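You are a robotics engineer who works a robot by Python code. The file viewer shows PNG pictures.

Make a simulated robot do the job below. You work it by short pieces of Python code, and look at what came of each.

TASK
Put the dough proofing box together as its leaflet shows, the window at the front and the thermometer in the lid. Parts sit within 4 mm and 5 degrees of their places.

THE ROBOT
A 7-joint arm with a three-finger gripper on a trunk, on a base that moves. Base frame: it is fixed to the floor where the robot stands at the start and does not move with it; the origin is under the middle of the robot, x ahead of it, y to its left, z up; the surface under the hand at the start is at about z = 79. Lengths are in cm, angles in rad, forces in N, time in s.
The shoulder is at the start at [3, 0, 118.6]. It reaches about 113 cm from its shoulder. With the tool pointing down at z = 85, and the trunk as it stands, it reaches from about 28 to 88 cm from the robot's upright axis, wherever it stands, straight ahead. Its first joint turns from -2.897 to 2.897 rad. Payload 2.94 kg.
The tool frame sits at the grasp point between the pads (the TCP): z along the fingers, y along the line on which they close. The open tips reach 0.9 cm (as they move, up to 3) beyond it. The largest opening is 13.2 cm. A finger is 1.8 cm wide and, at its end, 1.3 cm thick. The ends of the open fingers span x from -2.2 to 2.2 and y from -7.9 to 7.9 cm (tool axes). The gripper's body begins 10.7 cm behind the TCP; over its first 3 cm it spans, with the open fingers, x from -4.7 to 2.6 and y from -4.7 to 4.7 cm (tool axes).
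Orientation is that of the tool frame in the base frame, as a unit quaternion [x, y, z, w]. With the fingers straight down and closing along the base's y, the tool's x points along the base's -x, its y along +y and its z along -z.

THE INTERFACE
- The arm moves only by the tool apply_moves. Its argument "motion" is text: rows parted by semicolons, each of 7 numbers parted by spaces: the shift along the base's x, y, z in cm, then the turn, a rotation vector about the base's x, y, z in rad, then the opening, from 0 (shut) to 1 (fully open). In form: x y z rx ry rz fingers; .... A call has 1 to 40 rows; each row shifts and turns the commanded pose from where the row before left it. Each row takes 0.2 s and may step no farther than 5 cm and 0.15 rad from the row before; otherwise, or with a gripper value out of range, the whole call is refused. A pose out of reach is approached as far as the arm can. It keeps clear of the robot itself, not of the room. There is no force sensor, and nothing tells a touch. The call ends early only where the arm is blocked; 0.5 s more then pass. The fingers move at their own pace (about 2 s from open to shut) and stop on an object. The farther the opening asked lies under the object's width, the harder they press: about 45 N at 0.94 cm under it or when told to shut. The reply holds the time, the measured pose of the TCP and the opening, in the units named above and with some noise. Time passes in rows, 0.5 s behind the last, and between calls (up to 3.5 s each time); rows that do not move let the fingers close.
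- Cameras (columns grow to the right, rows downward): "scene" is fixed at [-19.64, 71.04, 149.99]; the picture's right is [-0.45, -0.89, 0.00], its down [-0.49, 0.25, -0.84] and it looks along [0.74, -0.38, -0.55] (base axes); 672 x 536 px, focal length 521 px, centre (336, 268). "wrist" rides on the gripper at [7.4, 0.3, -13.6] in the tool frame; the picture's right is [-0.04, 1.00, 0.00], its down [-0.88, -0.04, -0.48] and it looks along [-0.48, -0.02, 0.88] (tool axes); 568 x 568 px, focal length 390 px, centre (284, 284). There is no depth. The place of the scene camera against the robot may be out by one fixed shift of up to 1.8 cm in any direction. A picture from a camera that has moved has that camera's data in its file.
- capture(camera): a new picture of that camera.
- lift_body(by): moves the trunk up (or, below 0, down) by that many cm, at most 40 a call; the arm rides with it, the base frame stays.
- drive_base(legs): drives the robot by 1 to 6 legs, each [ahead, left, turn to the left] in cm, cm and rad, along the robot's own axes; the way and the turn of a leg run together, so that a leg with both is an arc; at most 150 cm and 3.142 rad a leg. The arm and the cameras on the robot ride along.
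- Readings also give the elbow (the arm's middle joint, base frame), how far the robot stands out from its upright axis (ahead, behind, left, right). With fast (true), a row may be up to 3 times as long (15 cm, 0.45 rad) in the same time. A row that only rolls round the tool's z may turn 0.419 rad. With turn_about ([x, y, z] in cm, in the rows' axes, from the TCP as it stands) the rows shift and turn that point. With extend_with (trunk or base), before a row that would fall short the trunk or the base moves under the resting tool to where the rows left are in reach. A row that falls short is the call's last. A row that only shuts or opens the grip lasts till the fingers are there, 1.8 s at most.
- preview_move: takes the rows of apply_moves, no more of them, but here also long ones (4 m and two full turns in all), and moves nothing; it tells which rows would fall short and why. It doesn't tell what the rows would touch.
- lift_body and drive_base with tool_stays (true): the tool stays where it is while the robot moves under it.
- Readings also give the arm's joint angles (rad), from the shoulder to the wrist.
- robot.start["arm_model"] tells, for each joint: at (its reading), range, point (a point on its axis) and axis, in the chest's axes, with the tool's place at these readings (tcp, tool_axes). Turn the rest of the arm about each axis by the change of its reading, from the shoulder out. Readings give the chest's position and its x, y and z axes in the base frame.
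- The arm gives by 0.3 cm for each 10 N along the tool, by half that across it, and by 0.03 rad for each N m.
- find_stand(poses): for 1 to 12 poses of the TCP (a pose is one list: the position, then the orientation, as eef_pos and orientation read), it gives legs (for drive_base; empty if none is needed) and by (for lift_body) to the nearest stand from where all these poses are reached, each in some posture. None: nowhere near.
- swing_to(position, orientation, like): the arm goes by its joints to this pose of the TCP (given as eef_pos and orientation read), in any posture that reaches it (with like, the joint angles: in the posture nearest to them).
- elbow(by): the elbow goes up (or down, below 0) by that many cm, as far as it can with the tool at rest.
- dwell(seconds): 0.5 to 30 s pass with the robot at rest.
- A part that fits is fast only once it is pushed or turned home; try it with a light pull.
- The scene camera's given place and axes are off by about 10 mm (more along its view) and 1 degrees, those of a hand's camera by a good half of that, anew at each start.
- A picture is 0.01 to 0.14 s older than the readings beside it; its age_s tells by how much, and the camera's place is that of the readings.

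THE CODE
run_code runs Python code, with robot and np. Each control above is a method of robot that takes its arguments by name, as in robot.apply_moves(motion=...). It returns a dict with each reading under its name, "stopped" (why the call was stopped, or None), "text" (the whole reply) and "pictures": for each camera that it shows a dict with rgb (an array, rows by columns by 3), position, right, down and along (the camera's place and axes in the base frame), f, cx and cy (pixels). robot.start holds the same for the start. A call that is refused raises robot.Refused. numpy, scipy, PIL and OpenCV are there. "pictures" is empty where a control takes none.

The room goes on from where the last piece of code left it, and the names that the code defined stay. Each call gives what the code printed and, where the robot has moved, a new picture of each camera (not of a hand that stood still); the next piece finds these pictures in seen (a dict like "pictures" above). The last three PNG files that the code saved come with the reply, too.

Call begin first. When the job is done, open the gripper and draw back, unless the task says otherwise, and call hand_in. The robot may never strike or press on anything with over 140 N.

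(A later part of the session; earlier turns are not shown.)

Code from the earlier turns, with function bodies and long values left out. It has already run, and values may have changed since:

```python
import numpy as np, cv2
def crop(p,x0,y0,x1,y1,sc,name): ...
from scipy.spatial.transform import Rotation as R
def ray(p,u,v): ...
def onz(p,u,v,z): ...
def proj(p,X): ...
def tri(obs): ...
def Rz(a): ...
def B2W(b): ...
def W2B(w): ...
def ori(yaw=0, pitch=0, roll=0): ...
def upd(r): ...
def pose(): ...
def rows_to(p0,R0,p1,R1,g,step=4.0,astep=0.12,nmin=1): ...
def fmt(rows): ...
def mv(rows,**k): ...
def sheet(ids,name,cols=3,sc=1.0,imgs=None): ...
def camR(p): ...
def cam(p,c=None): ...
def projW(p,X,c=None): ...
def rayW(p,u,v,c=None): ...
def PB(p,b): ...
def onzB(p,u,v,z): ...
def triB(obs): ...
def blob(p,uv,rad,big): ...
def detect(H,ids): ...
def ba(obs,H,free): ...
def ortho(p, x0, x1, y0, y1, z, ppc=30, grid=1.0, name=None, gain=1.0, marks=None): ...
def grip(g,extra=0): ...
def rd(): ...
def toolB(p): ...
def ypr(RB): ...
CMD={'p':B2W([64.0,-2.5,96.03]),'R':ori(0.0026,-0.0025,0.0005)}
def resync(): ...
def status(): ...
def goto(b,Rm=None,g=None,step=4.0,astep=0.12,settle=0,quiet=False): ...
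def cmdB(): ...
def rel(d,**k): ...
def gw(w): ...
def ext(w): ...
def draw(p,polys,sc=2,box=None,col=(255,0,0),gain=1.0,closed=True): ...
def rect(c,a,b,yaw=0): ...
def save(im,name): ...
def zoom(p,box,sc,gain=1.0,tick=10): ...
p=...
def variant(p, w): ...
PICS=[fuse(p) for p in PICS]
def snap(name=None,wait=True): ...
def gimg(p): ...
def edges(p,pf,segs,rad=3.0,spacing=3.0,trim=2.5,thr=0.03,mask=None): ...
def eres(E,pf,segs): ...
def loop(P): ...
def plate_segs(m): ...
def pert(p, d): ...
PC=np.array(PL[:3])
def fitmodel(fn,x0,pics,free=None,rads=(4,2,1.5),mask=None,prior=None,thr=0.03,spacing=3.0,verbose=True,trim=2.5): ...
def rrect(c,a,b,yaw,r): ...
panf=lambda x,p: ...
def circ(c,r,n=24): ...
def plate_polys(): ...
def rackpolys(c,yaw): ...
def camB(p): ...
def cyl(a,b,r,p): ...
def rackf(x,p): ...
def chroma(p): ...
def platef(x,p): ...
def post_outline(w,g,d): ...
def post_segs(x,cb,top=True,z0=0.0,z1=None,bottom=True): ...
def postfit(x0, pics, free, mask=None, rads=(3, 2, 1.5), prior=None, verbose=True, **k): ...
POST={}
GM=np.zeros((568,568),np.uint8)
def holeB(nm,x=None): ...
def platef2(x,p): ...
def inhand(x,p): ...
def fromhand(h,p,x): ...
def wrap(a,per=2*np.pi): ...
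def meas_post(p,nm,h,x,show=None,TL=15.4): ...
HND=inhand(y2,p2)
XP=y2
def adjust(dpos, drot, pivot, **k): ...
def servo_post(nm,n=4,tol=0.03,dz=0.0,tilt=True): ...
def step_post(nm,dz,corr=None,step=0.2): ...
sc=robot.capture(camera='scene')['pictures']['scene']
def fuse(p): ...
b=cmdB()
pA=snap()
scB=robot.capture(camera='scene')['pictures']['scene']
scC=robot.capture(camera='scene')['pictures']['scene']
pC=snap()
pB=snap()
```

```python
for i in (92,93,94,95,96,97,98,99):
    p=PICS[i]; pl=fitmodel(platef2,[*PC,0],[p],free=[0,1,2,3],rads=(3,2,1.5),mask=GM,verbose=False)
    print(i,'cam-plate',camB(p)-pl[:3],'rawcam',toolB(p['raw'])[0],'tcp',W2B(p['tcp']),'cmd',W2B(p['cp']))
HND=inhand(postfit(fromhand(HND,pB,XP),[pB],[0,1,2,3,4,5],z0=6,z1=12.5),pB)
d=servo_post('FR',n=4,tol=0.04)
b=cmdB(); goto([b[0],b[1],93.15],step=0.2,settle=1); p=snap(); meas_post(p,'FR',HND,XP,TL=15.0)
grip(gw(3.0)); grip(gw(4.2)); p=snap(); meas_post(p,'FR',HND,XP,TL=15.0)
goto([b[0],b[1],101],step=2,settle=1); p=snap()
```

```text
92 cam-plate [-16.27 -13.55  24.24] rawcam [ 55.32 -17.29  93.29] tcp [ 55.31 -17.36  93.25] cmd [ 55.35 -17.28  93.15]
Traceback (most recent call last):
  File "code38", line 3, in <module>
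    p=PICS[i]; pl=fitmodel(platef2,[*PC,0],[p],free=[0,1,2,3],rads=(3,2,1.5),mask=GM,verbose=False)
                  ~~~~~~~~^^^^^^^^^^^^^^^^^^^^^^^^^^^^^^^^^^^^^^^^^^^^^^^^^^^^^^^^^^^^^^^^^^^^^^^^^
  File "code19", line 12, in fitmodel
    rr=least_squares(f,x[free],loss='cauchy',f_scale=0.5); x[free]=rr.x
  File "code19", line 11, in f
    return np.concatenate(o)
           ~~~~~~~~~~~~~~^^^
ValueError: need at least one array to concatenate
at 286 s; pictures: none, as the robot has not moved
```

```python
def gray(p): return cv2.cvtColor(p['rgb'],cv2.COLOR_RGB2GRAY)
ref=PICS[95]
pts=np.array([[259,166],[295,402],[520,272],[424,262],[500,388],[256,476],[290,463]],np.float32)
for i in (91,92,93,94,96,97,98,99):
    q,st,_=cv2.calcOpticalFlowPyrLK(gray(ref),gray(PICS[i]),pts,None,winSize=(13,13),maxLevel=1)
    p=PICS[i]; print(i,(q-pts).round(1).tolist(),'z rawcam %.2f tcp %.2f cmd %.2f'%(toolB(p['raw'])[0][2],p['tcp'][2],p['cp'][2]))
```

```text
91 [[-0.5, -0.699999988079071], [-0.4000000059604645, -1.2999999523162842], [-2.299999952316284, -0.6000000238418579], [-1.100000023841858, -0.699999988079071], [-9.5, -1.100000023841858], [0.20000000298023224, -1.600000023841858], [-0.10000000149011612, -1.7000000476837158]] z rawcam 93.40 tcp 93.51 cmd 93.45
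92 [[-0.10000000149011612, -1.399999976158142], [0.0, 0.10000000149011612], [0.10000000149011612, -0.0], [0.0, 0.10000000149011612], [3.4000000953674316, 0.0], [-0.0, 0.20000000298023224], [-0.0, 0.10000000149011612]] z rawcam 93.29 tcp 93.25 cmd 93.15
93 [[0.20000000298023224, -1.899999976158142], [-0.20000000298023224, 0.30000001192092896], [0.6000000238418579, -0.20000000298023224], [0.10000000149011612, 0.10000000149011612], [7.699999809265137, -0.10000000149011612], [0.10000000149011612, 0.5], [0.30000001192092896, 0.6000000238418579]] z rawcam 93.29 tcp 93.25 cmd 92.85
94 [[-0.30000001192092896, -0.800000011920929], [-0.4000000059604645, 0.5], [0.5, -0.0], [0.10000000149011612, -0.0], [9.199999809265137, -0.10000000149011612], [0.10000000149011612, 0.8999999761581421], [0.10000000149011612, 0.5]] z rawcam 93.22 tcp 93.24 cmd 92.55
96 [[0.20000000298023224, -2.700000047683716], [-0.5, -2.5], [-2.299999952316284, -1.7999999523162842], [-1.7000000476837158, -1.899999976158142], [-13.899999618530273, -2.0], [0.10000000149011612, -3.0], [-0.20000000298023224, -2.9000000953674316]] z rawcam 93.65 tcp 93.47 cmd 93.60
97 [[-0.10000000149011612, -1.2999999523162842], [-0.699999988079071, 0.800000011920929], [0.4000000059604645, 0.20000000298023224], [0.10000000149011612, 0.20000000298023224], [-5.400000095367432, 0.8999999761581421], [0.10000000149011612, 1.100000023841858], [0.20000000298023224, 1.0]] z rawcam 93.21 tcp 93.30 cmd 92.60
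98 [[1.2000000476837158, -4.599999904632568], [1.0, -1.0], [2.299999952316284, -1.899999976158142], [1.600000023841858, -1.899999976158142], [-0.10000000149011612, -1.100000023841858], [0.699999988079071, -0.699999988079071], [0.8999999761581421, -0.6000000238418579]] z rawcam 93.23 tcp 93.26 cmd 92.05
99 [[0.20000000298023224, -3.5999999046325684], [-0.4000000059604645, -3.5], [-2.299999952316284, -3.0], [-1.100000023841858, -3.299999952316284], [3.200000047683716, -4.0], [0.4000000059604645, -3.9000000953674316], [0.20000000298023224, -3.9000000953674316]] z rawcam 93.55 tcp 93.47 cmd 93.60
at 286 s; pictures: none, as the robot has not moved
```

```python
HND=inhand(postfit(fromhand(HND,pB,XP),[pB],[0,1,2,3,4,5],z0=6,z1=12.5,prior=[1,1,0.02,1,1,1,1,1,1,1]),pB)
d=servo_post('FR',n=4,tol=0.04)
b=cmdB(); goto([b[0],b[1],93.2],step=0.2,settle=1); p=snap(); meas_post(p,'FR',HND,XP,TL=15.0)
grip(gw(3.0)); grip(gw(4.2)); p=snap(); d,dy,y,pl=meas_post(p,'FR',HND,XP,TL=15.0)
goto([b[0],b[1],101],step=2,settle=1); p=snap()
PLACED={'FR':postfit(y,[p],[0,1,2,3],z0=1,z1=12.5)}
print(PLACED['FR'][:3]-holeB('FR'))
```

```text
fit [55.424, -17.3, 95.81, -0.005, 0.001, 0.011, 2.345, 0.51, 0.653, 13.0] n 194 med 0.18
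pic 100
plate off [-0.09  0.   -0.06] -0.0007 | tip-hole [-0.057, 0.0, -1.642] dyaw -0.0048 tilt 0.0013 0.0113 inhand [-0.11  0.03 -2.25]
pic 101
plate off [-0.03  0.   -0.12] -0.0007 | tip-hole [-0.053, -0.003, -1.604] dyaw -0.0041 tilt -0.0001 -0.0009 inhand [-0.09  0.03 -2.25]
pic 102
plate off [-0.    0.   -0.11] -0.0006 | tip-hole [-0.051, 0.001, -1.601] dyaw -0.0024 tilt -0.0002 -0.0011 inhand [-0.09  0.03 -2.25]
pic 103
plate off [-0.01  0.   -0.05] -0.0006 | tip-hole [-0.051, -0.016, -1.67] dyaw -0.0041 tilt -0.0015 0.0037 inhand [-0.09  0.03 -2.25]
t 291.1 B [ 55.28 -17.35  93.35] ypr -0.008 0.013 0.001 err [-0.1  -0.04  0.15] aerr [0.003, 0.003, -0.002] open 2.43 
pic 104
plate off [-0.12 -0.    0.27] 0.0001 | tip-hole [0.039, 0.02, -2.294] dyaw -0.0019 tilt -0.0007 0.0023 inhand [-0.08  0.03 -2.25]
opening 3.0
opening 4.2
pic 105
plate off [-0.01  0.   -0.08] -0.0002 | tip-hole [-0.053, -0.039, -1.923] dyaw -0.0072 tilt -0.0050 0.0018 inhand [-0.1   0.02 -2.37]
t 295.5 B [ 55.19 -17.29 100.89] ypr -0.010 0.011 0.002 err [-0.18  0.02 -0.11] aerr [0.004, 0.005, -0.004] open 4.2 
pic 106
fit [55.401, -17.222, 95.426, -0.003, -0.005, 0.002, 2.345, 0.51, 0.653, 13.0] n 143 med 0.15
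[-0.01  0.07 12.92]
at 296 s; pictures: scene, wrist
```

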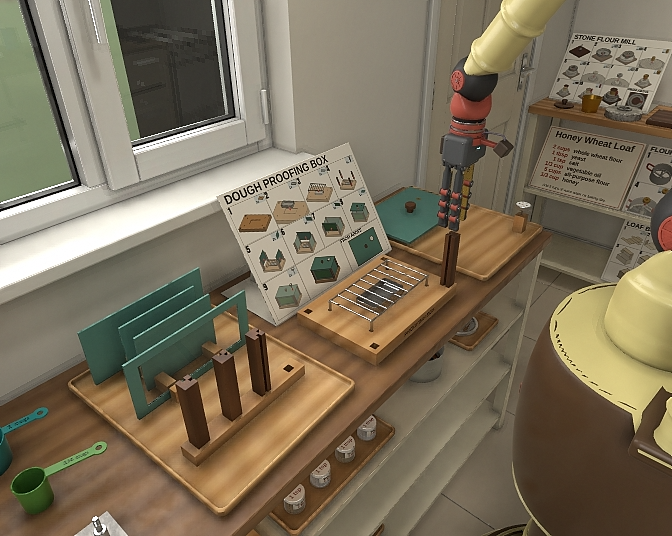

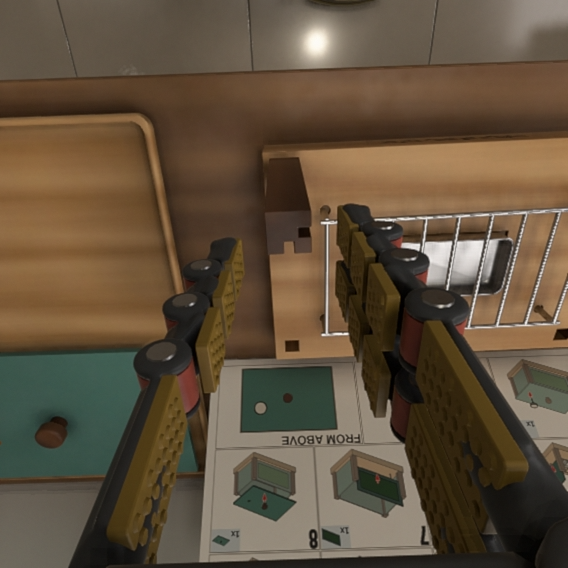

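```python
def fitplate(p,mask):
    pl=fitmodel(platef2,[PC[0]-0.04,PC[1],PC[2]-0.06,0],[p],free=[0,1],rads=(3,2),mask=mask,prior=[0.1,0.1,0.05,0.003],verbose=False)
    return fitmodel(platef2,pl,[p],free=[0,1,2,3],rads=(1.5,1.2),mask=mask,prior=[0.1,0.1,0.02,0.001],verbose=False)
def meas_post(p,nm,h,x,show=None,TL=15.0):
    pl=fitplate(p,GM)
    y=postfit(fromhand(h,p,x),[p],[0,1,2,3,4,5],z0=6,z1=12.5,verbose=False,prior=[1,1,0.01,1,1,1,1,1,1,1])
    Q=R.from_rotvec([y[4],y[5],0]); tip=y[:3]+Q.apply([0,0,-TL]); hb=holeB(nm,pl)
    d=tip-hb; dy=wrap(y[3]-pl[3],np.pi/2)
    print('plate off',(pl[:3]-PC),'%.4f'%pl[3],'| tip-hole',np.round(d,3).tolist(),'dyaw %.4f tilt %.4f %.4f'%(dy,y[4],y[5]),'inhand',inhand(y,p)[0])
    if show:
        save(draw(p,[np.array(s) for s in post_segs(y,camB(p))]+[np.array(s) for s in platef2(pl,p)],2.2,(0,20,568,450),gain=1.3),show)
    return d,dy,y,pl
def pick_post(k,hy):
    global HND,XP
    x=POST[k].copy(); x[6:10]=[2.345,0.51,0.66,13.0]; x[2]=95.06; x[4:6]=0
    yaw=hy+wrap(x[3],np.pi/2)
    goto([x[0],x[1],103],ori(yaw,0),g=gw(3.8),quiet=True)
    goto([x[0],x[1],99],settle=1,quiet=True); p0=snap()
    y=postfit(x,[p0],[0,1,3],z0=3,z1=12.5)
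    assert np.linalg.norm(y[:2]-x[:2])<0.3
    goto([y[0]+0.05,y[1],92.8],step=1.5,settle=1,quiet=True); p1=snap()
    y1=postfit(y,[p1],[0,1,3],z0=5,z1=12.5); t,Q=toolB(p1); d=y1[:3]-t; dy=wrap(y1[3]-ypr(Q)[0],np.pi/2); print('rel',d,dy)
    assert np.linalg.norm(d[:2])<0.35
    adjust([d[0],d[1],0],[0,0,dy],cmdB(),settle=1,quiet=True)
    grip(gw(2.8)); grip(gw(1.3),1); p1=snap()
    y1=postfit(y1,[p1],[0,1,2,3,4,5],z0=6,z1=12.5); h=inhand(y1,p1)
    rel([0,0,1.0],step=0.5,quiet=True); rel([0,0,4],step=1.0,settle=1); p2=snap()
    XP=postfit(fromhand(h,p2,y1),[p2],[0,1,2,3,4,5],z0=6,z1=12.5); HND=inhand(XP,p2); print('inhand',HND[0],h[0])
    save(draw(p2,[np.array(s) for s in post_segs(XP,camB(p2))],3,(170,130,410,430),gain=1.4),'a.png')
goto([56,-15,104],ori(0,0),quiet=True)
pick_post(2,np.pi/2)
```

```text
pic 107
fit [64.209, 32.146, 95.06, 3.183, 0.0, 0.0, 2.345, 0.51, 0.66, 13.0] n 179 med 0.23
pic 108
fit [64.339, 32.082, 95.06, 3.18, 0.0, 0.0, 2.345, 0.51, 0.66, 13.0] n 239 med 0.28
rel [ 0.11 -0.13  2.32] 0.014230540390180124
opening 2.8
opening 2.43
pic 109
fit [64.284, 32.036, 95.156, 3.186, 0.002, -0.007, 2.345, 0.51, 0.66, 13.0] n 222 med 0.22
t 310.5 B [63.95 31.96 97.79] ypr 1.611 0.002 0.008 err [-0.42 -0.06 -0.01] aerr [0.002, 0.008, -0.002] open 2.43 
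pic 110
fit [64.237, 31.986, 100.175, -3.095, 0.001, -0.006, 2.345, 0.51, 0.66, 13.0] n 219 med 0.26
inhand [ 0.01  0.07 -2.37] [ 0.    0.07 -2.36]
at 311 s; pictures: scene, wrist, a.png
```

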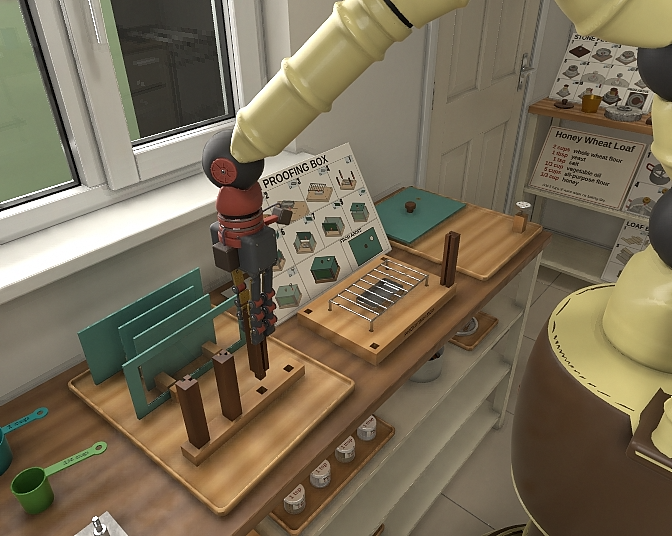

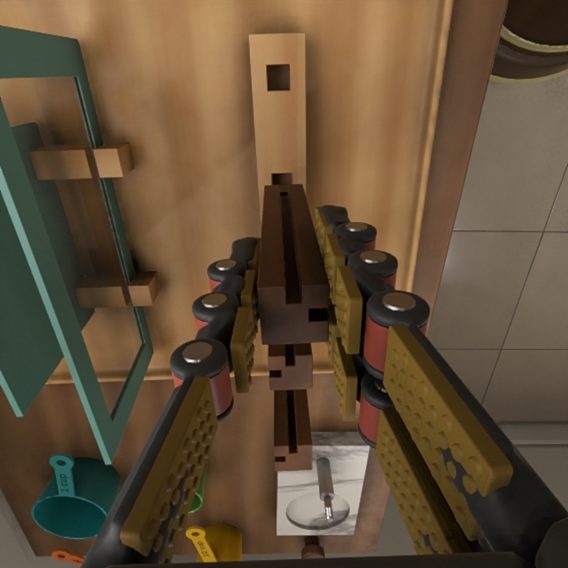

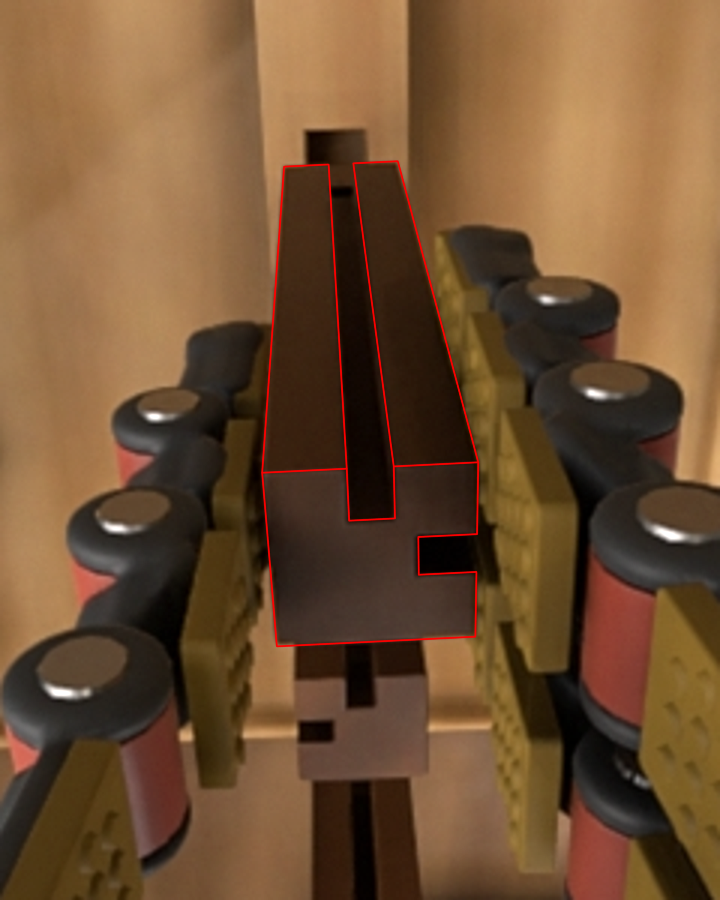

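```python
def hover_post(nm,via=True):
    hb=holeB(nm); b=cmdB()
    goto([b[0],b[1],101.5],quiet=True)
    goto([min(b[0],64),17,101.5],ori(0,0),quiet=True)
    goto([hb[0],hb[1],101.5],quiet=True)
    goto([hb[0]+0.05,hb[1],82.45+15+HND[0][2]+0.9],step=1.5,settle=2); p1=snap()
    return meas_post(p1,nm,HND,XP,'a.png')
d,dy,y,pl=hover_post('BR')
d=servo_post('BR',n=5,dz=0.15-d[2],tol=0.035)
```

```text
t 319.8 B [ 72.99 -17.1   96.01] ypr 0.001 -0.001 0.004 err [-0.1   0.19  0.03] aerr [0.004, 0.001, 0.001] open 2.43 
pic 111
plate off [-0.05 -0.13 -0.06] -0.0001 | tip-hole [0.059, 0.059, 0.778] dyaw -0.0051 tilt -0.0131 0.0050 inhand [-0.07  0.07 -2.26]
pic 112
plate off [-0.05 -0.14 -0.06] -0.0001 | tip-hole [0.056, 0.063, 0.78] dyaw -0.0061 tilt -0.0132 0.0050 inhand [-0.07  0.07 -2.26]
pic 113
plate off [-0.09 -0.12 -0.06] 0.0016 | tip-hole [0.001, -0.11, 0.274] dyaw -0.0101 tilt -0.0068 -0.0026 inhand [-0.04  0.07 -2.32]
pic 114
plate off [-0.05 -0.12 -0.06] 0.0014 | tip-hole [-0.067, -0.028, 0.187] dyaw -0.0026 tilt -0.0070 0.0010 inhand [-0.07  0.08 -2.25]
pic 115
plate off [-0.02 -0.07 -0.06] -0.0006 | tip-hole [0.013, 0.064, 0.255] dyaw 0.0021 tilt 0.0048 -0.0032 inhand [-0.01  0.08 -2.37]
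pic 116
plate off [-0.03 -0.1  -0.06] -0.0007 | tip-hole [0.016, 0.077, 0.254] dyaw 0.0039 tilt 0.0057 -0.0033 inhand [-0.01  0.07 -2.36]
at 326 s; pictures: scene, wrist, a.png
```

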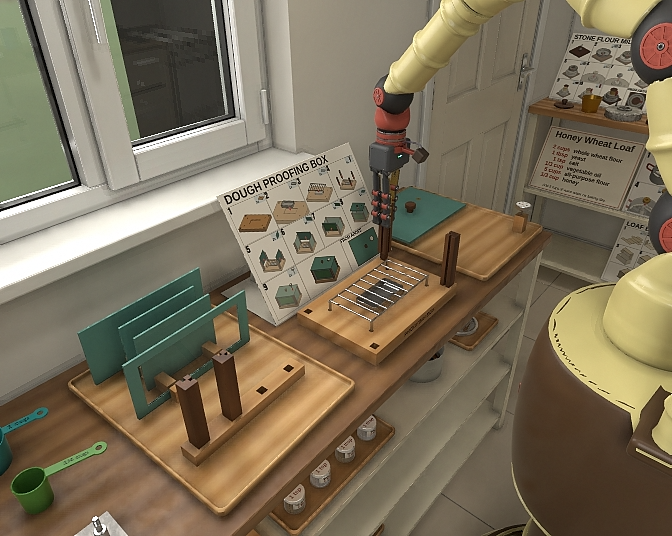

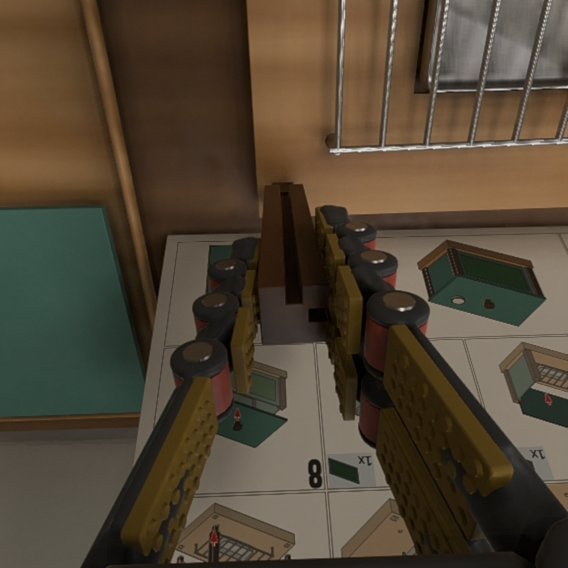

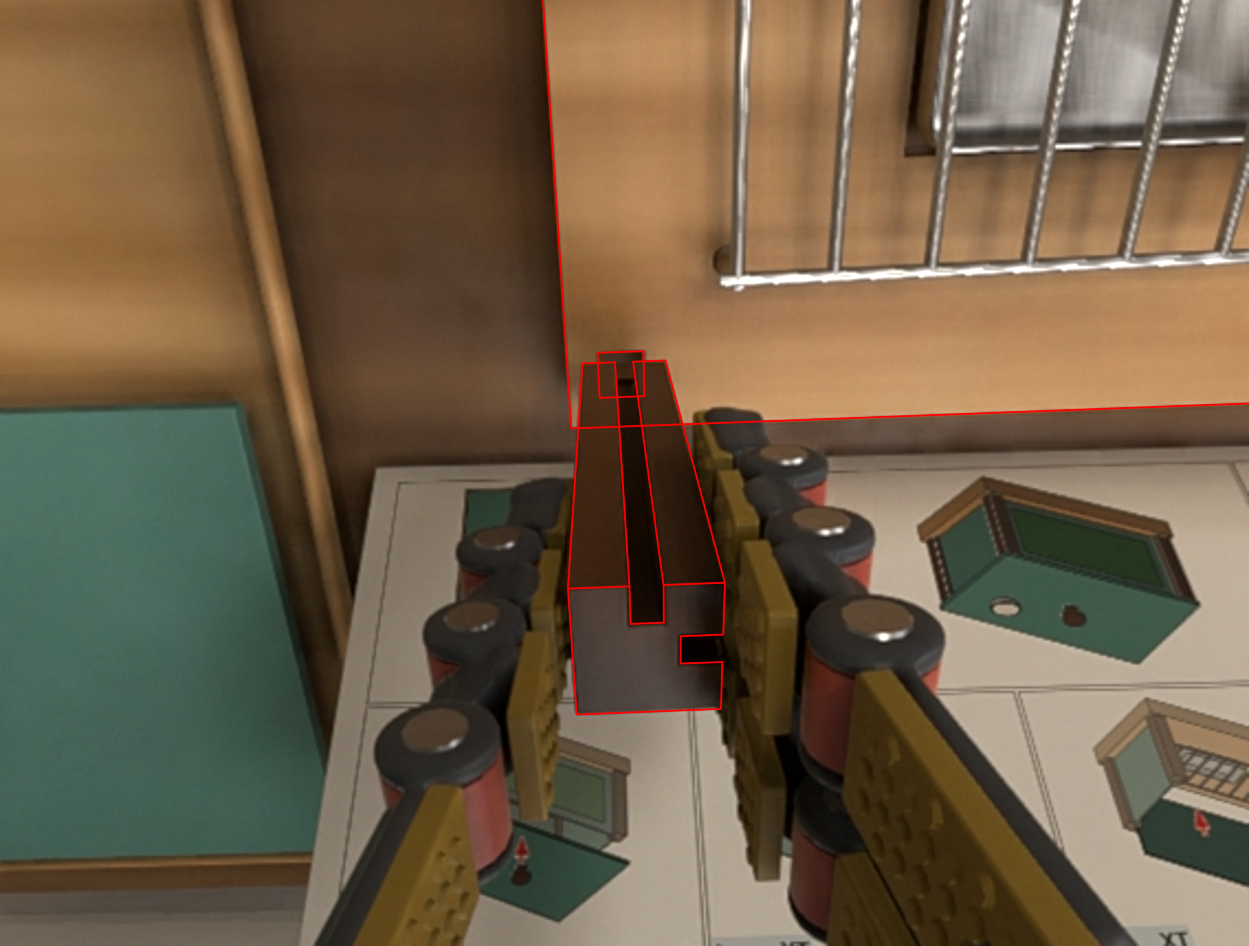

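```python
def zerr(): return pose()[0][2]-CMD['p'][2]
def insert_post(nm):
    zs=82.47+13+HND[0][2]
    for attempt in range(4):
        d=servo_post(nm,n=4,tol=0.05,tilt=False)
        d,dy,y,pl=step_post(nm,-0.75-d[2],corr=d*0.5)
        if zerr()<0.28 and d[2]<-0.55: break
        print('blocked at the mouth; backing up'); rel([0,0,0.9],step=0.3,settle=1)
    else: raise RuntimeError('no entry')
    d,dy,y,pl=step_post(nm,-1.55-d[2],corr=d*0.5,step=0.3)
    assert zerr()<0.3
    d=servo_post(nm,n=3,tol=0.04,tilt=False)
    d,dy,y,pl=step_post(nm,-2.25-d[2],step=0.2)
    print('seat zerr',zerr(),'top',y[2])
    assert abs(d[2]+1.97)<0.2
    rel([0,0,0.2],step=0.2,quiet=True)
    grip(gw(3.0)); grip(gw(4.2)); b=cmdB()
    goto([b[0],b[1],101],step=2,settle=1,quiet=True); p=snap()
    y[4:6]=0
    PLACED[nm]=postfit(y,[p],[0,1,2,3],z0=1,z1=12.5)
    print(nm,PLACED[nm][:3]-holeB(nm))
insert_post('BR')
```

```text
pic 117
plate off [-0.02 -0.09 -0.06] -0.0009 | tip-hole [-0.004, 0.057, 0.265] dyaw 0.0049 tilt 0.0059 -0.0033 inhand [-0.01  0.07 -2.37]
pic 118
plate off [-0.05 -0.09 -0.06] -0.0004 | tip-hole [0.022, -0.057, 0.259] dyaw -0.0002 tilt 0.0055 -0.0034 inhand [-0.01  0.07 -2.36]
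pic 119
plate off [-0.06 -0.06 -0.06] -0.0003 | tip-hole [0.02, -0.056, 0.26] dyaw -0.0016 tilt 0.0055 -0.0034 inhand [-0.01  0.07 -2.36]
pic 120
plate off [-0.02 -0.07 -0.06] -0.0003 | tip-hole [-0.08, 0.047, 0.147] dyaw -0.0030 tilt 0.0061 0.0012 inhand [-0.07  0.07 -2.26]
t 331.5 B [ 72.8  -17.34  94.37] ypr 0.009 0.005 0.022 err [-0.24  0.11 -0.08] aerr [0.005, 0.0, 0.0] open 2.43 
pic 121
plate off [-0.13  0.11 -0.06] -0.0009 | tip-hole [-0.008, 0.023, -0.76] dyaw 0.0103 tilt 0.0068 -0.0012 inhand [-0.07  0.08 -2.26]
t 333.0 B [ 72.85 -17.52  93.68] ypr 0.009 0.005 0.022 err [-0.19 -0.05  0.02] aerr [0.005, 0.0, 0.0] open 2.43 
pic 122
plate off [ 0.02 -0.09 -0.06] 0.0003 | tip-hole [-0.02, 0.023, -1.54] dyaw 0.0146 tilt 0.0056 -0.0006 inhand [-0.08  0.08 -2.24]
pic 123
plate off [ 0.02 -0.08 -0.06] 0.0004 | tip-hole [-0.01, 0.029, -1.548] dyaw 0.0142 tilt 0.0060 -0.0004 inhand [-0.08  0.08 -2.23]
pic 124
plate off [-0.05 -0.11 -0.06] 0.0006 | tip-hole [0.027, 0.034, -1.585] dyaw -0.0010 tilt 0.0006 -0.0008 inhand [-0.08  0.08 -2.23]
t 336.3 B [ 72.86 -17.37  93.34] ypr -0.008 0.005 0.015 err [-0.19  0.06  0.34] aerr [0.004, -0.001, -0.002] open 2.43 
pic 125
plate off [-0.14 -0.03 -0.06] 0.0007 | tip-hole [0.001, 0.033, -1.914] dyaw 0.0001 tilt 0.0001 -0.0001 inhand [-0.08  0.08 -2.23]
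seat zerr 0.34264700087334177 top 95.52821022921779
opening 2.96
opening 4.16
pic 126
fit [73.029, -17.379, 95.507, 1.57, 0.0, 0.0, 2.345, 0.51, 0.66, 13.0] n 184 med 0.32
BR [-0.01 -0.09 13.01]
at 341 s; pictures: scene, wrist
```

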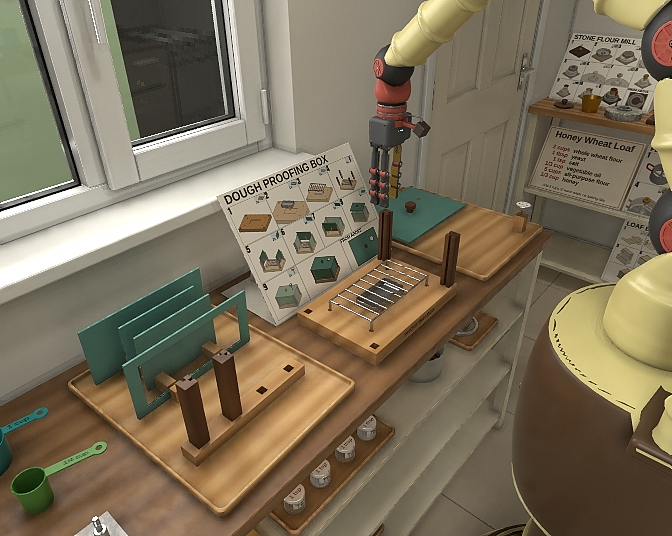

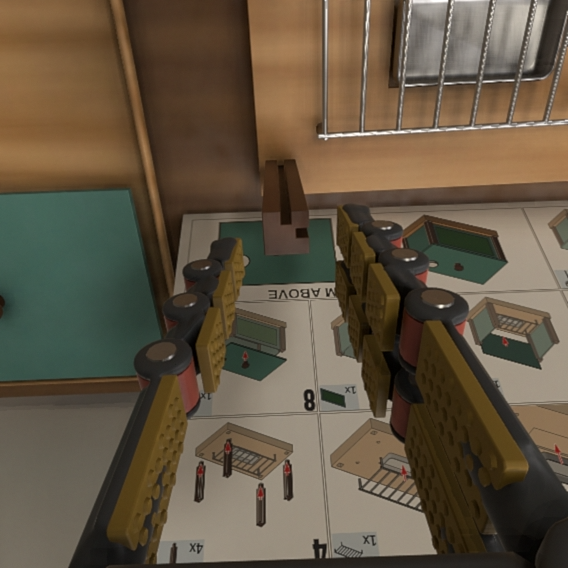

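```python
goto([70,-15,104],ori(0,0),quiet=True)
pick_post(3,np.pi/2)
d,dy,y,pl=hover_post('BL')
d=servo_post('BL',n=3,dz=0.2-d[2],tol=0.05)
```

```text
pic 127
fit [64.058, 39.025, 95.06, -1.533, 0.0, 0.0, 2.345, 0.51, 0.66, 13.0] n 180 med 0.26
pic 128
fit [64.111, 39.068, 95.06, -1.532, 0.0, 0.0, 2.345, 0.51, 0.66, 13.0] n 240 med 0.32
rel [-0.   -0.03  2.28] 0.008301515196093234
opening 2.75
opening 2.4
pic 129
fit [63.969, 38.992, 95.143, -1.529, 0.003, -0.01, 2.345, 0.51, 0.66, 13.0] n 224 med 0.22
t 355.2 B [63.96 39.05 97.79] ypr 1.610 0.003 0.007 err [-0.15  0.06 -0.01] aerr [0.003, 0.007, -0.001] open 2.4 
pic 130
fit [63.986, 38.983, 100.179, -1.53, 0.003, -0.011, 2.345, 0.51, 0.66, 13.0] n 222 med 0.28
inhand [ 0.07  0.08 -2.39] [ 0.06  0.08 -2.38]
t 364.0 B [72.97 10.33 95.93] ypr 0.003 -0.001 0.004 err [-0.12 -0.01 -0.03] aerr [0.004, 0.001, 0.003] open 2.4 
pic 131
plate off [ 0.08 -0.08 -0.06] 0.0000 | tip-hole [-0.134, 0.012, 0.82] dyaw -0.0025 tilt -0.0093 0.0049 inhand [ 0.01  0.06 -2.34]
pic 132
plate off [ 0.09 -0.09 -0.06] -0.0002 | tip-hole [-0.14, 0.021, 0.82] dyaw -0.0024 tilt -0.0090 0.0048 inhand [ 0.01  0.06 -2.34]
pic 133
plate off [ 0.11 -0.14 -0.06] 0.0026 | tip-hole [-0.013, 0.03, 0.155] dyaw -0.0001 tilt -0.0056 0.0019 inhand [-0.03  0.07 -2.25]
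at 367 s; pictures: scene, wrist, a.png
```

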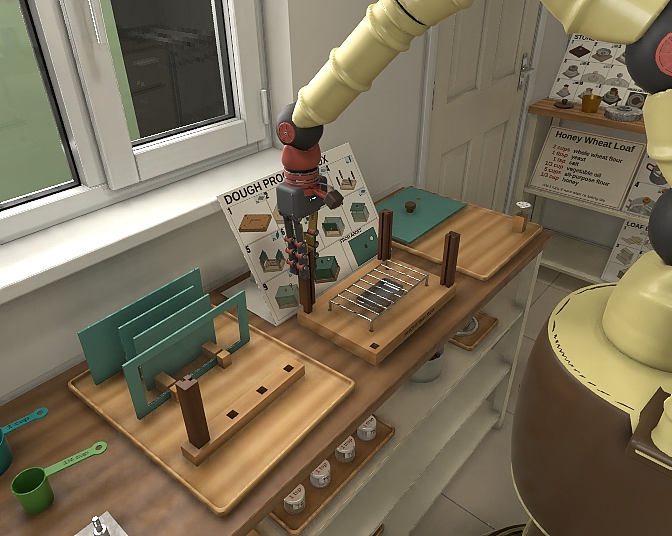

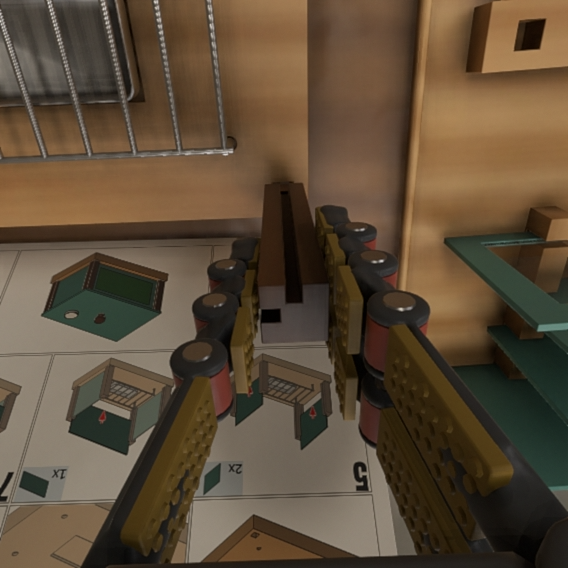

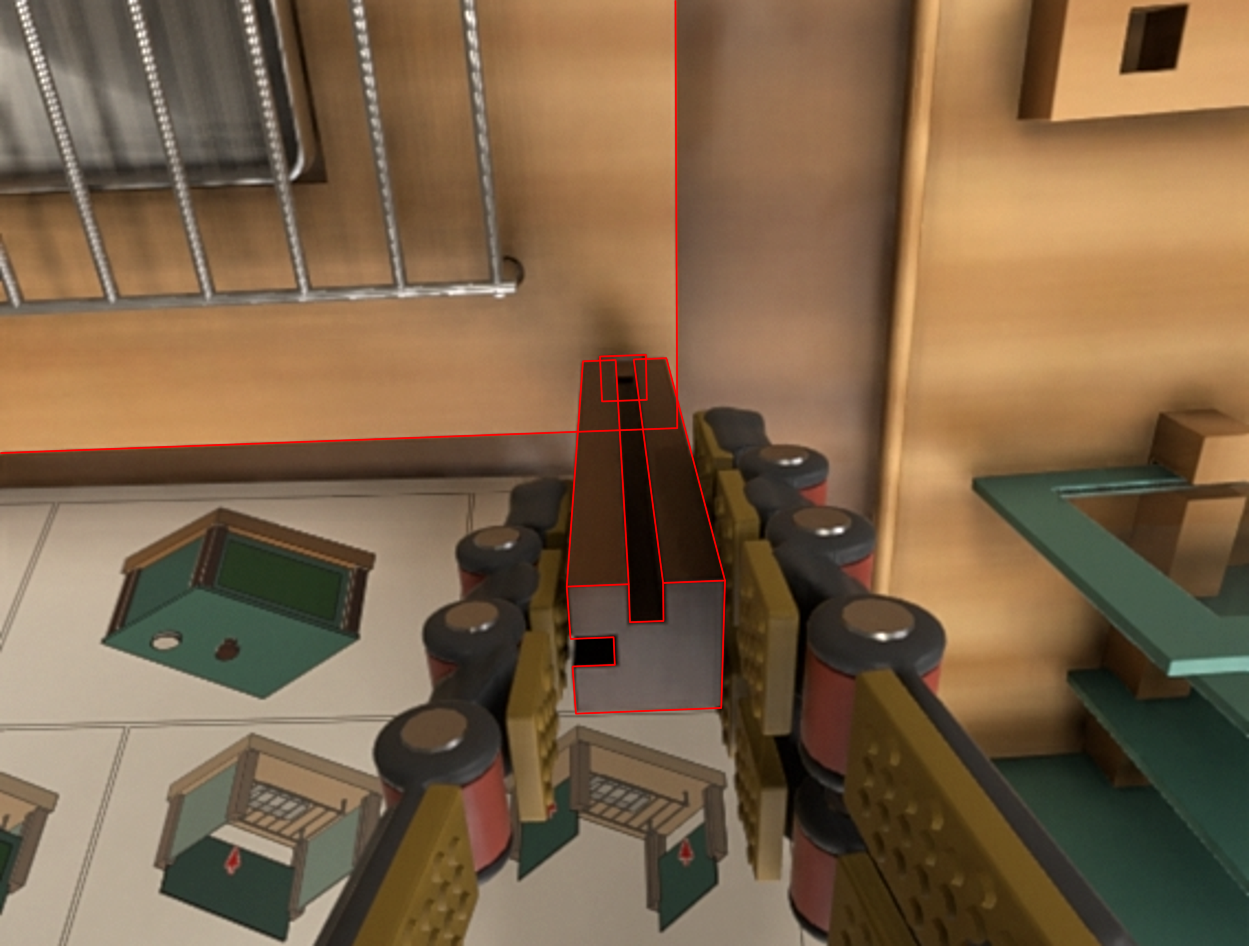

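```python
insert_post('BL')
goto([70,12,104],ori(0,0),quiet=True)
pick_post(4,0)
def hover_post(nm):
    hb=holeB(nm); b=cmdB()
    goto([b[0],b[1],101.5],quiet=True)
    goto([hb[0],20,101.5],ori(0,0),quiet=True)
    goto([hb[0],hb[1],101.5],quiet=True)
    goto([hb[0]+0.05,hb[1],82.45+15+HND[0][2]+0.9],step=1.5,settle=2); p1=snap()
    return meas_post(p1,nm,HND,XP,'a.png')
d,dy,y,pl=hover_post('FL')
d=servo_post('FL',n=3,dz=0.2-d[2],tol=0.05)
```

```text
pic 134
plate off [ 0.13 -0.14 -0.06] 0.0012 | tip-hole [-0.075, 0.017, 0.151] dyaw 0.0021 tilt -0.0054 0.0024 inhand [-0.03  0.07 -2.25]
pic 135
plate off [ 0.12 -0.13 -0.06] 0.0008 | tip-hole [0.058, -0.033, 0.114] dyaw 0.0007 tilt -0.0063 0.0021 inhand [-0.03  0.07 -2.25]
pic 136
plate off [ 0.14 -0.14 -0.06] 0.0015 | tip-hole [-0.077, 0.022, 0.168] dyaw 0.0025 tilt -0.0054 0.0027 inhand [-0.03  0.07 -2.25]
pic 137
plate off [ 0.   -0.12 -0.06] 0.0013 | tip-hole [-0.011, 0.039, 0.04] dyaw 0.0004 tilt -0.0049 0.0029 inhand [-0.03  0.07 -2.26]
t 372.3 B [73.17 10.4  94.45] ypr 0.003 0.003 0.005 err [-0.09  0.19 -0.09] aerr [-0.002, 0.001, 0.0] open 2.4 
pic 138
plate off [ 0.13 -0.12 -0.06] -0.0001 | tip-hole [0.018, 0.017, -0.671] dyaw 0.0019 tilt -0.0073 0.0032 inhand [-0.04  0.07 -2.24]
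t 373.7 B [73.11 10.38 93.61] ypr 0.003 0.004 0.007 err [-0.14  0.18 -0.06] aerr [0.0, 0.0, 0.0] open 2.4 
pic 139
plate off [ 0.14 -0.08 -0.06] -0.0001 | tip-hole [-0.007, 0.019, -1.551] dyaw 0.0027 tilt -0.0045 0.0029 inhand [-0.03  0.07 -2.25]
pic 140
plate off [ 0.14 -0.08 -0.06] -0.0002 | tip-hole [-0.015, 0.019, -1.549] dyaw 0.0025 tilt -0.0044 0.0030 inhand [-0.03  0.07 -2.25]
t 375.8 B [73.26 10.32 93.17] ypr 0.003 0.004 0.009 err [0.   0.11 0.21] aerr [0.002, -0.0, 0.0] open 2.4 
pic 141
plate off [ 0.13 -0.1  -0.06] 0.0003 | tip-hole [0.016, 0.011, -1.947] dyaw 0.0029 tilt -0.0034 0.0029 inhand [-0.04  0.07 -2.24]
seat zerr 0.20584381607844193 top 95.49493785074421
opening 3.0
opening 4.2
pic 142
fit [73.197, 10.235, 95.597, -3.146, 0.0, 0.0, 2.345, 0.51, 0.66, 13.0] n 180 med 0.28
BL [ 0.15 -0.11 13.09]
pic 143
fit [63.801, 46.023, 95.06, -1.53, 0.0, 0.0, 2.345, 0.51, 0.66, 13.0] n 152 med 0.20
pic 144
fit [63.84, 46.012, 95.06, -1.523, 0.0, 0.0, 2.345, 0.51, 0.66, 13.0] n 199 med 0.21
rel [ 0.05 -0.06  2.28] -0.005175821162499039
opening 2.79
opening 2.38
pic 145
fit [63.954, 46.022, 94.968, -1.51, -0.003, 0.004, 2.345, 0.51, 0.66, 13.0] n 192 med 0.14
t 394.0 B [63.79 46.06 97.67] ypr 0.050 -0.003 0.003 err [-0.11  0.09 -0.13] aerr [0.003, 0.004, 0.0] open 2.38 
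pic 146
fit [63.916, 46.037, 99.948, -1.506, -0.003, 0.004, 2.345, 0.51, 0.66, 13.0] n 192 med 0.16
inhand [-0.08  0.04 -2.21] [-0.08  0.04 -2.21]
t 401.7 B [55.22 10.33 96.18] ypr -0.002 -0.000 0.000 err [-0.24 -0.01  0.04] aerr [0.0, 0.0, -0.002] open 2.38 
pic 147
plate off [-0.04  0.05 -0.06] 0.0014 | tip-hole [0.089, -0.075, 0.943] dyaw 0.0048 tilt -0.0055 0.0002 inhand [-0.07  0.04 -2.22]
pic 148
plate off [-0.04  0.05 -0.06] 0.0011 | tip-hole [0.092, -0.073, 0.926] dyaw 0.0051 tilt -0.0055 0.0003 inhand [-0.07  0.04 -2.21]
pic 149
plate off [ 0.16 -0.04 -0.02] -0.0005 | tip-hole [-0.227, 0.112, 0.153] dyaw 0.0063 tilt -0.0048 0.0010 inhand [-0.07  0.04 -2.22]
pic 150
plate off [ 0.16 -0.04 -0.02] -0.0006 | tip-hole [0.01, 0.043, 0.126] dyaw 0.0066 tilt -0.0047 0.0001 inhand [-0.07  0.05 -2.21]
at 406 s; pictures: scene, wrist, a.png
```

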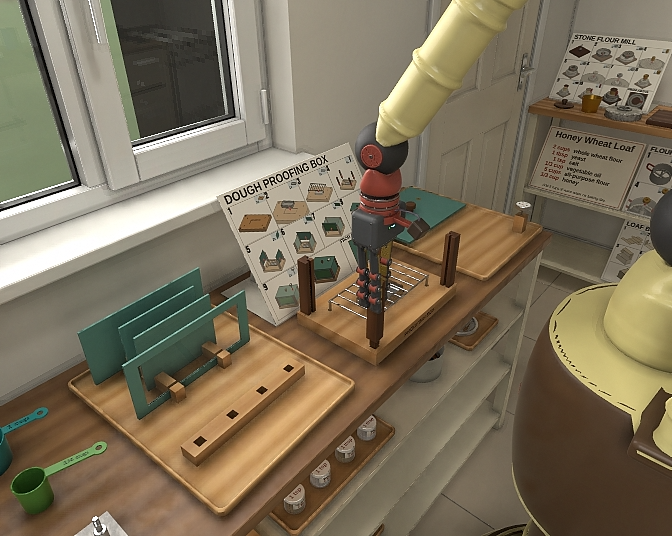

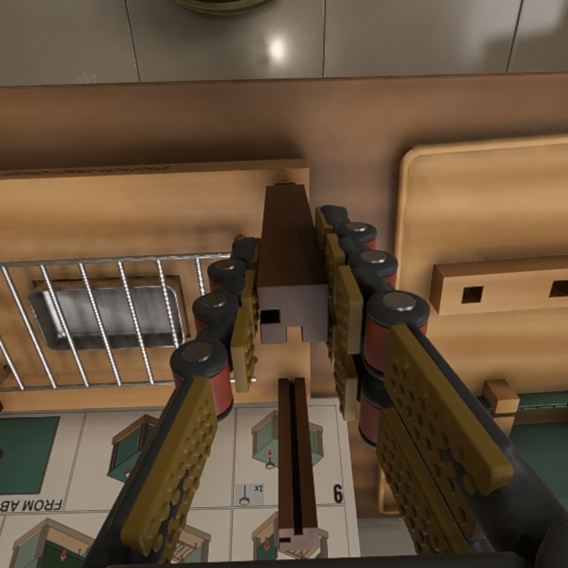

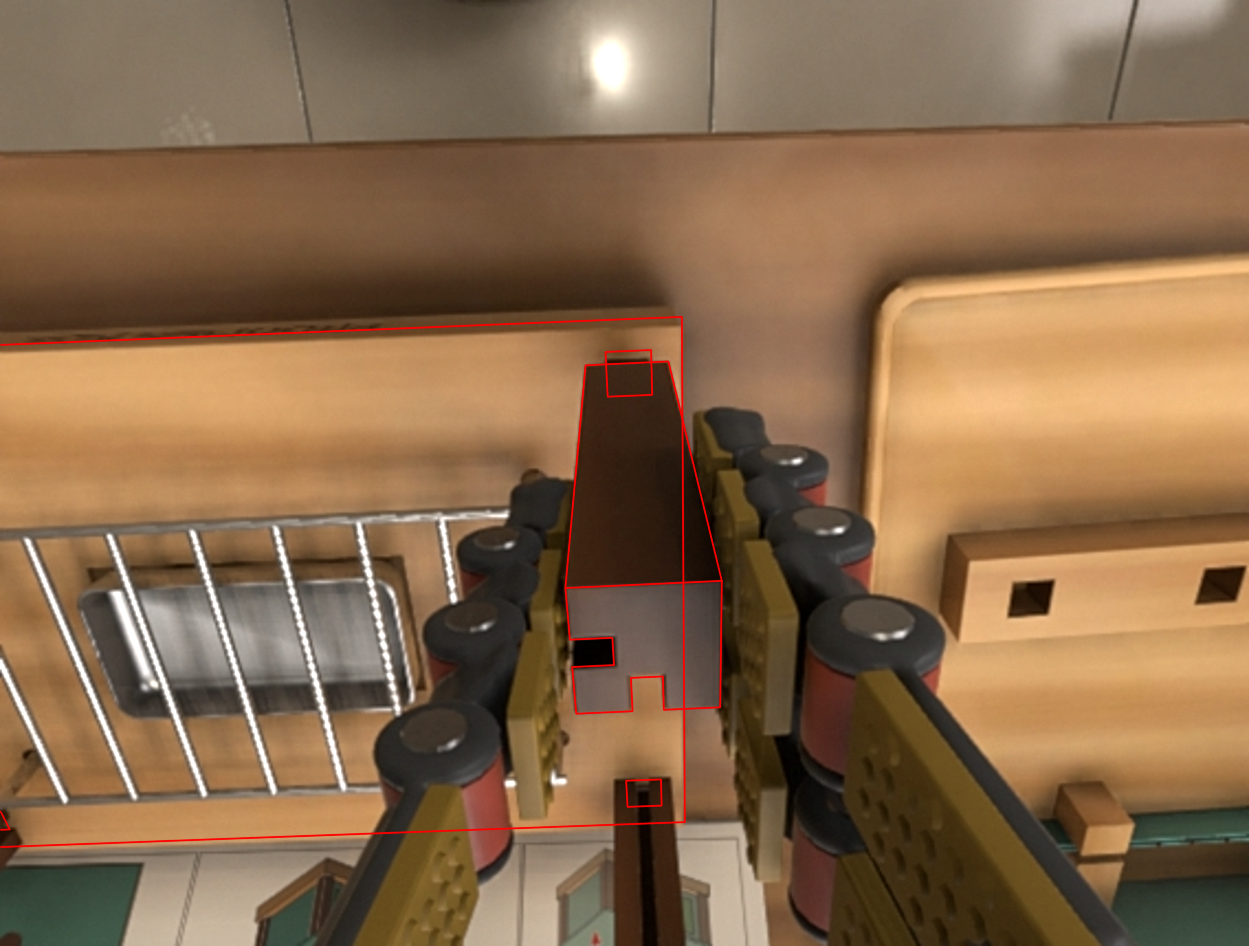

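```python
PC0=PC.copy()
p=PICS[150]; d,dy,y,pl=meas_post(p,'FL',HND,XP)
save(draw(p,[np.array(s) for s in post_segs(y,camB(p))]+[np.array(s) for s in platef2(pl,p)],8,(170,150,330,215),gain=1.3),'a.png')
save(draw(p,[],8,(170,150,330,215),gain=1.3),'b.png')
def fitplate(p,mask):
    t=toolB(p)[0]; off=np.array([0.0065*(t[1]-PC[1])+0.05,-0.005*(t[0]-PC[0])-0.05])
    pl=fitmodel(platef2,[PC[0]+off[0],PC[1]+off[1],PC[2]-0.06,0],[p],free=[0,1],rads=(3,2),mask=mask,prior=[0.1,0.1,0.05,0.003],verbose=False)
    return fitmodel(platef2,pl,[p],free=[0,1,2,3],rads=(1.5,1.2),mask=mask,prior=[0.1,0.1,0.02,0.001],verbose=False)
for i in (147,149,150): meas_post(PICS[i],'FL',HND,XP)
```

```text
plate off [ 0.16 -0.04 -0.02] -0.0006 | tip-hole [0.01, 0.043, 0.126] dyaw 0.0066 tilt -0.0047 0.0001 inhand [-0.07  0.05 -2.21]
plate off [ 0.2   0.03 -0.02] -0.0002 | tip-hole [-0.173, -0.07, 0.902] dyaw 0.0064 tilt -0.0055 0.0002 inhand [-0.07  0.04 -2.22]
plate off [ 0.16 -0.04 -0.02] -0.0005 | tip-hole [-0.227, 0.112, 0.153] dyaw 0.0063 tilt -0.0048 0.0010 inhand [-0.07  0.04 -2.22]
plate off [ 0.16 -0.04 -0.02] -0.0006 | tip-hole [0.01, 0.043, 0.126] dyaw 0.0066 tilt -0.0047 0.0001 inhand [-0.07  0.05 -2.21]
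at 406 s; pictures: a.png, b.png
```

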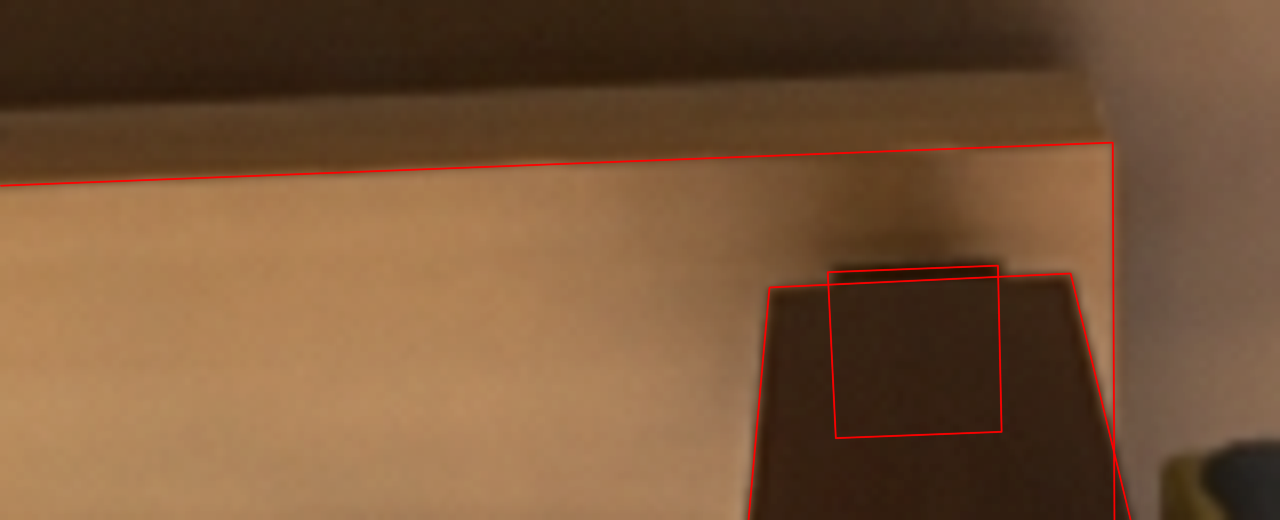

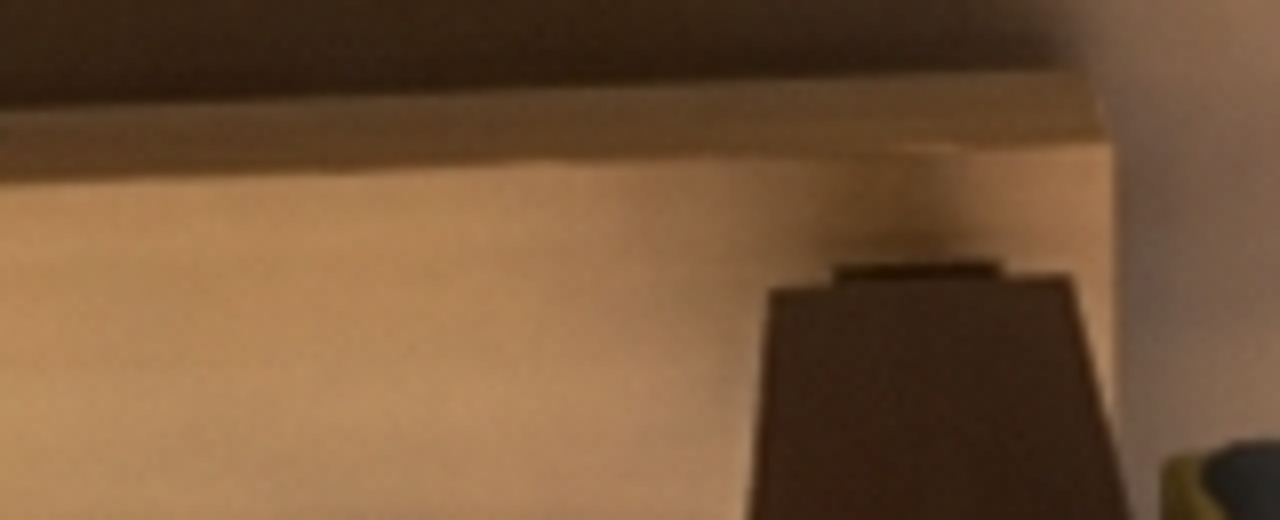

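```python
insert_post('FL')
goto([57,8,106],ori(0,0),g=1.0,quiet=True)
box1=[]
for b,yaw,pit in [([62,-3.5,110],0,-0.15),([63,8,104],0,-0.2),([63,-15,104],0,-0.2)]:
    goto(b,ori(yaw,pit),settle=1,quiet=True); box1.append(snap())
sheet([q['id'] for q in box1],'a.png',3,1.0)
```

```text
pic 151
plate off [ 0.16 -0.03 -0.02] -0.0004 | tip-hole [0.011, 0.038, 0.132] dyaw 0.0059 tilt -0.0047 -0.0002 inhand [-0.07  0.04 -2.22]
t 407.5 B [55.37 10.38 94.56] ypr -0.002 -0.002 -0.002 err [-0.21  0.08  0.04] aerr [-0.002, 0.002, -0.002] open 2.38 
pic 152
plate off [ 0.12 -0.1  -0.03] -0.0009 | tip-hole [-0.003, 0.026, -0.693] dyaw 0.0066 tilt -0.0065 0.0026 inhand [-0.07  0.04 -2.22]
t 408.9 B [55.51 10.38 93.55] ypr 0.001 -0.002 0.000 err [-0.07  0.1  -0.11] aerr [0.0, 0.002, 0.001] open 2.38 
pic 153
plate off [ 0.17 -0.01 -0.03] 0.0002 | tip-hole [-0.013, -0.027, -1.651] dyaw 0.0051 tilt -0.0064 0.0039 inhand [-0.07  0.04 -2.23]
pic 154
plate off [ 0.17 -0.01 -0.04] 0.0003 | tip-hole [-0.013, -0.025, -1.641] dyaw 0.0054 tilt -0.0064 0.0042 inhand [-0.07  0.05 -2.22]
t 411.0 B [55.55 10.38 93.23] ypr 0.001 -0.004 -0.001 err [-0.04  0.1   0.18] aerr [-0.001, 0.004, 0.001] open 2.38 
pic 155
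plate off [ 0.09 -0.07 -0.13] -0.0010 | tip-hole [-0.001, -0.015, -2.029] dyaw 0.0039 tilt -0.0085 0.0079 inhand [-0.07  0.05 -2.22]
seat zerr 0.17589122090090825 top 95.34431654864177
opening 2.98
opening 4.19
pic 156
fit [55.533, 10.242, 95.59, -1.568, 0.0, 0.0, 2.345, 0.51, 0.66, 13.0] n 149 med 0.18
FL [ 0.12 -0.1  13.09]
pic 157
pic 158
pic 159
at 424 s; pictures: scene, wrist, a.png
```

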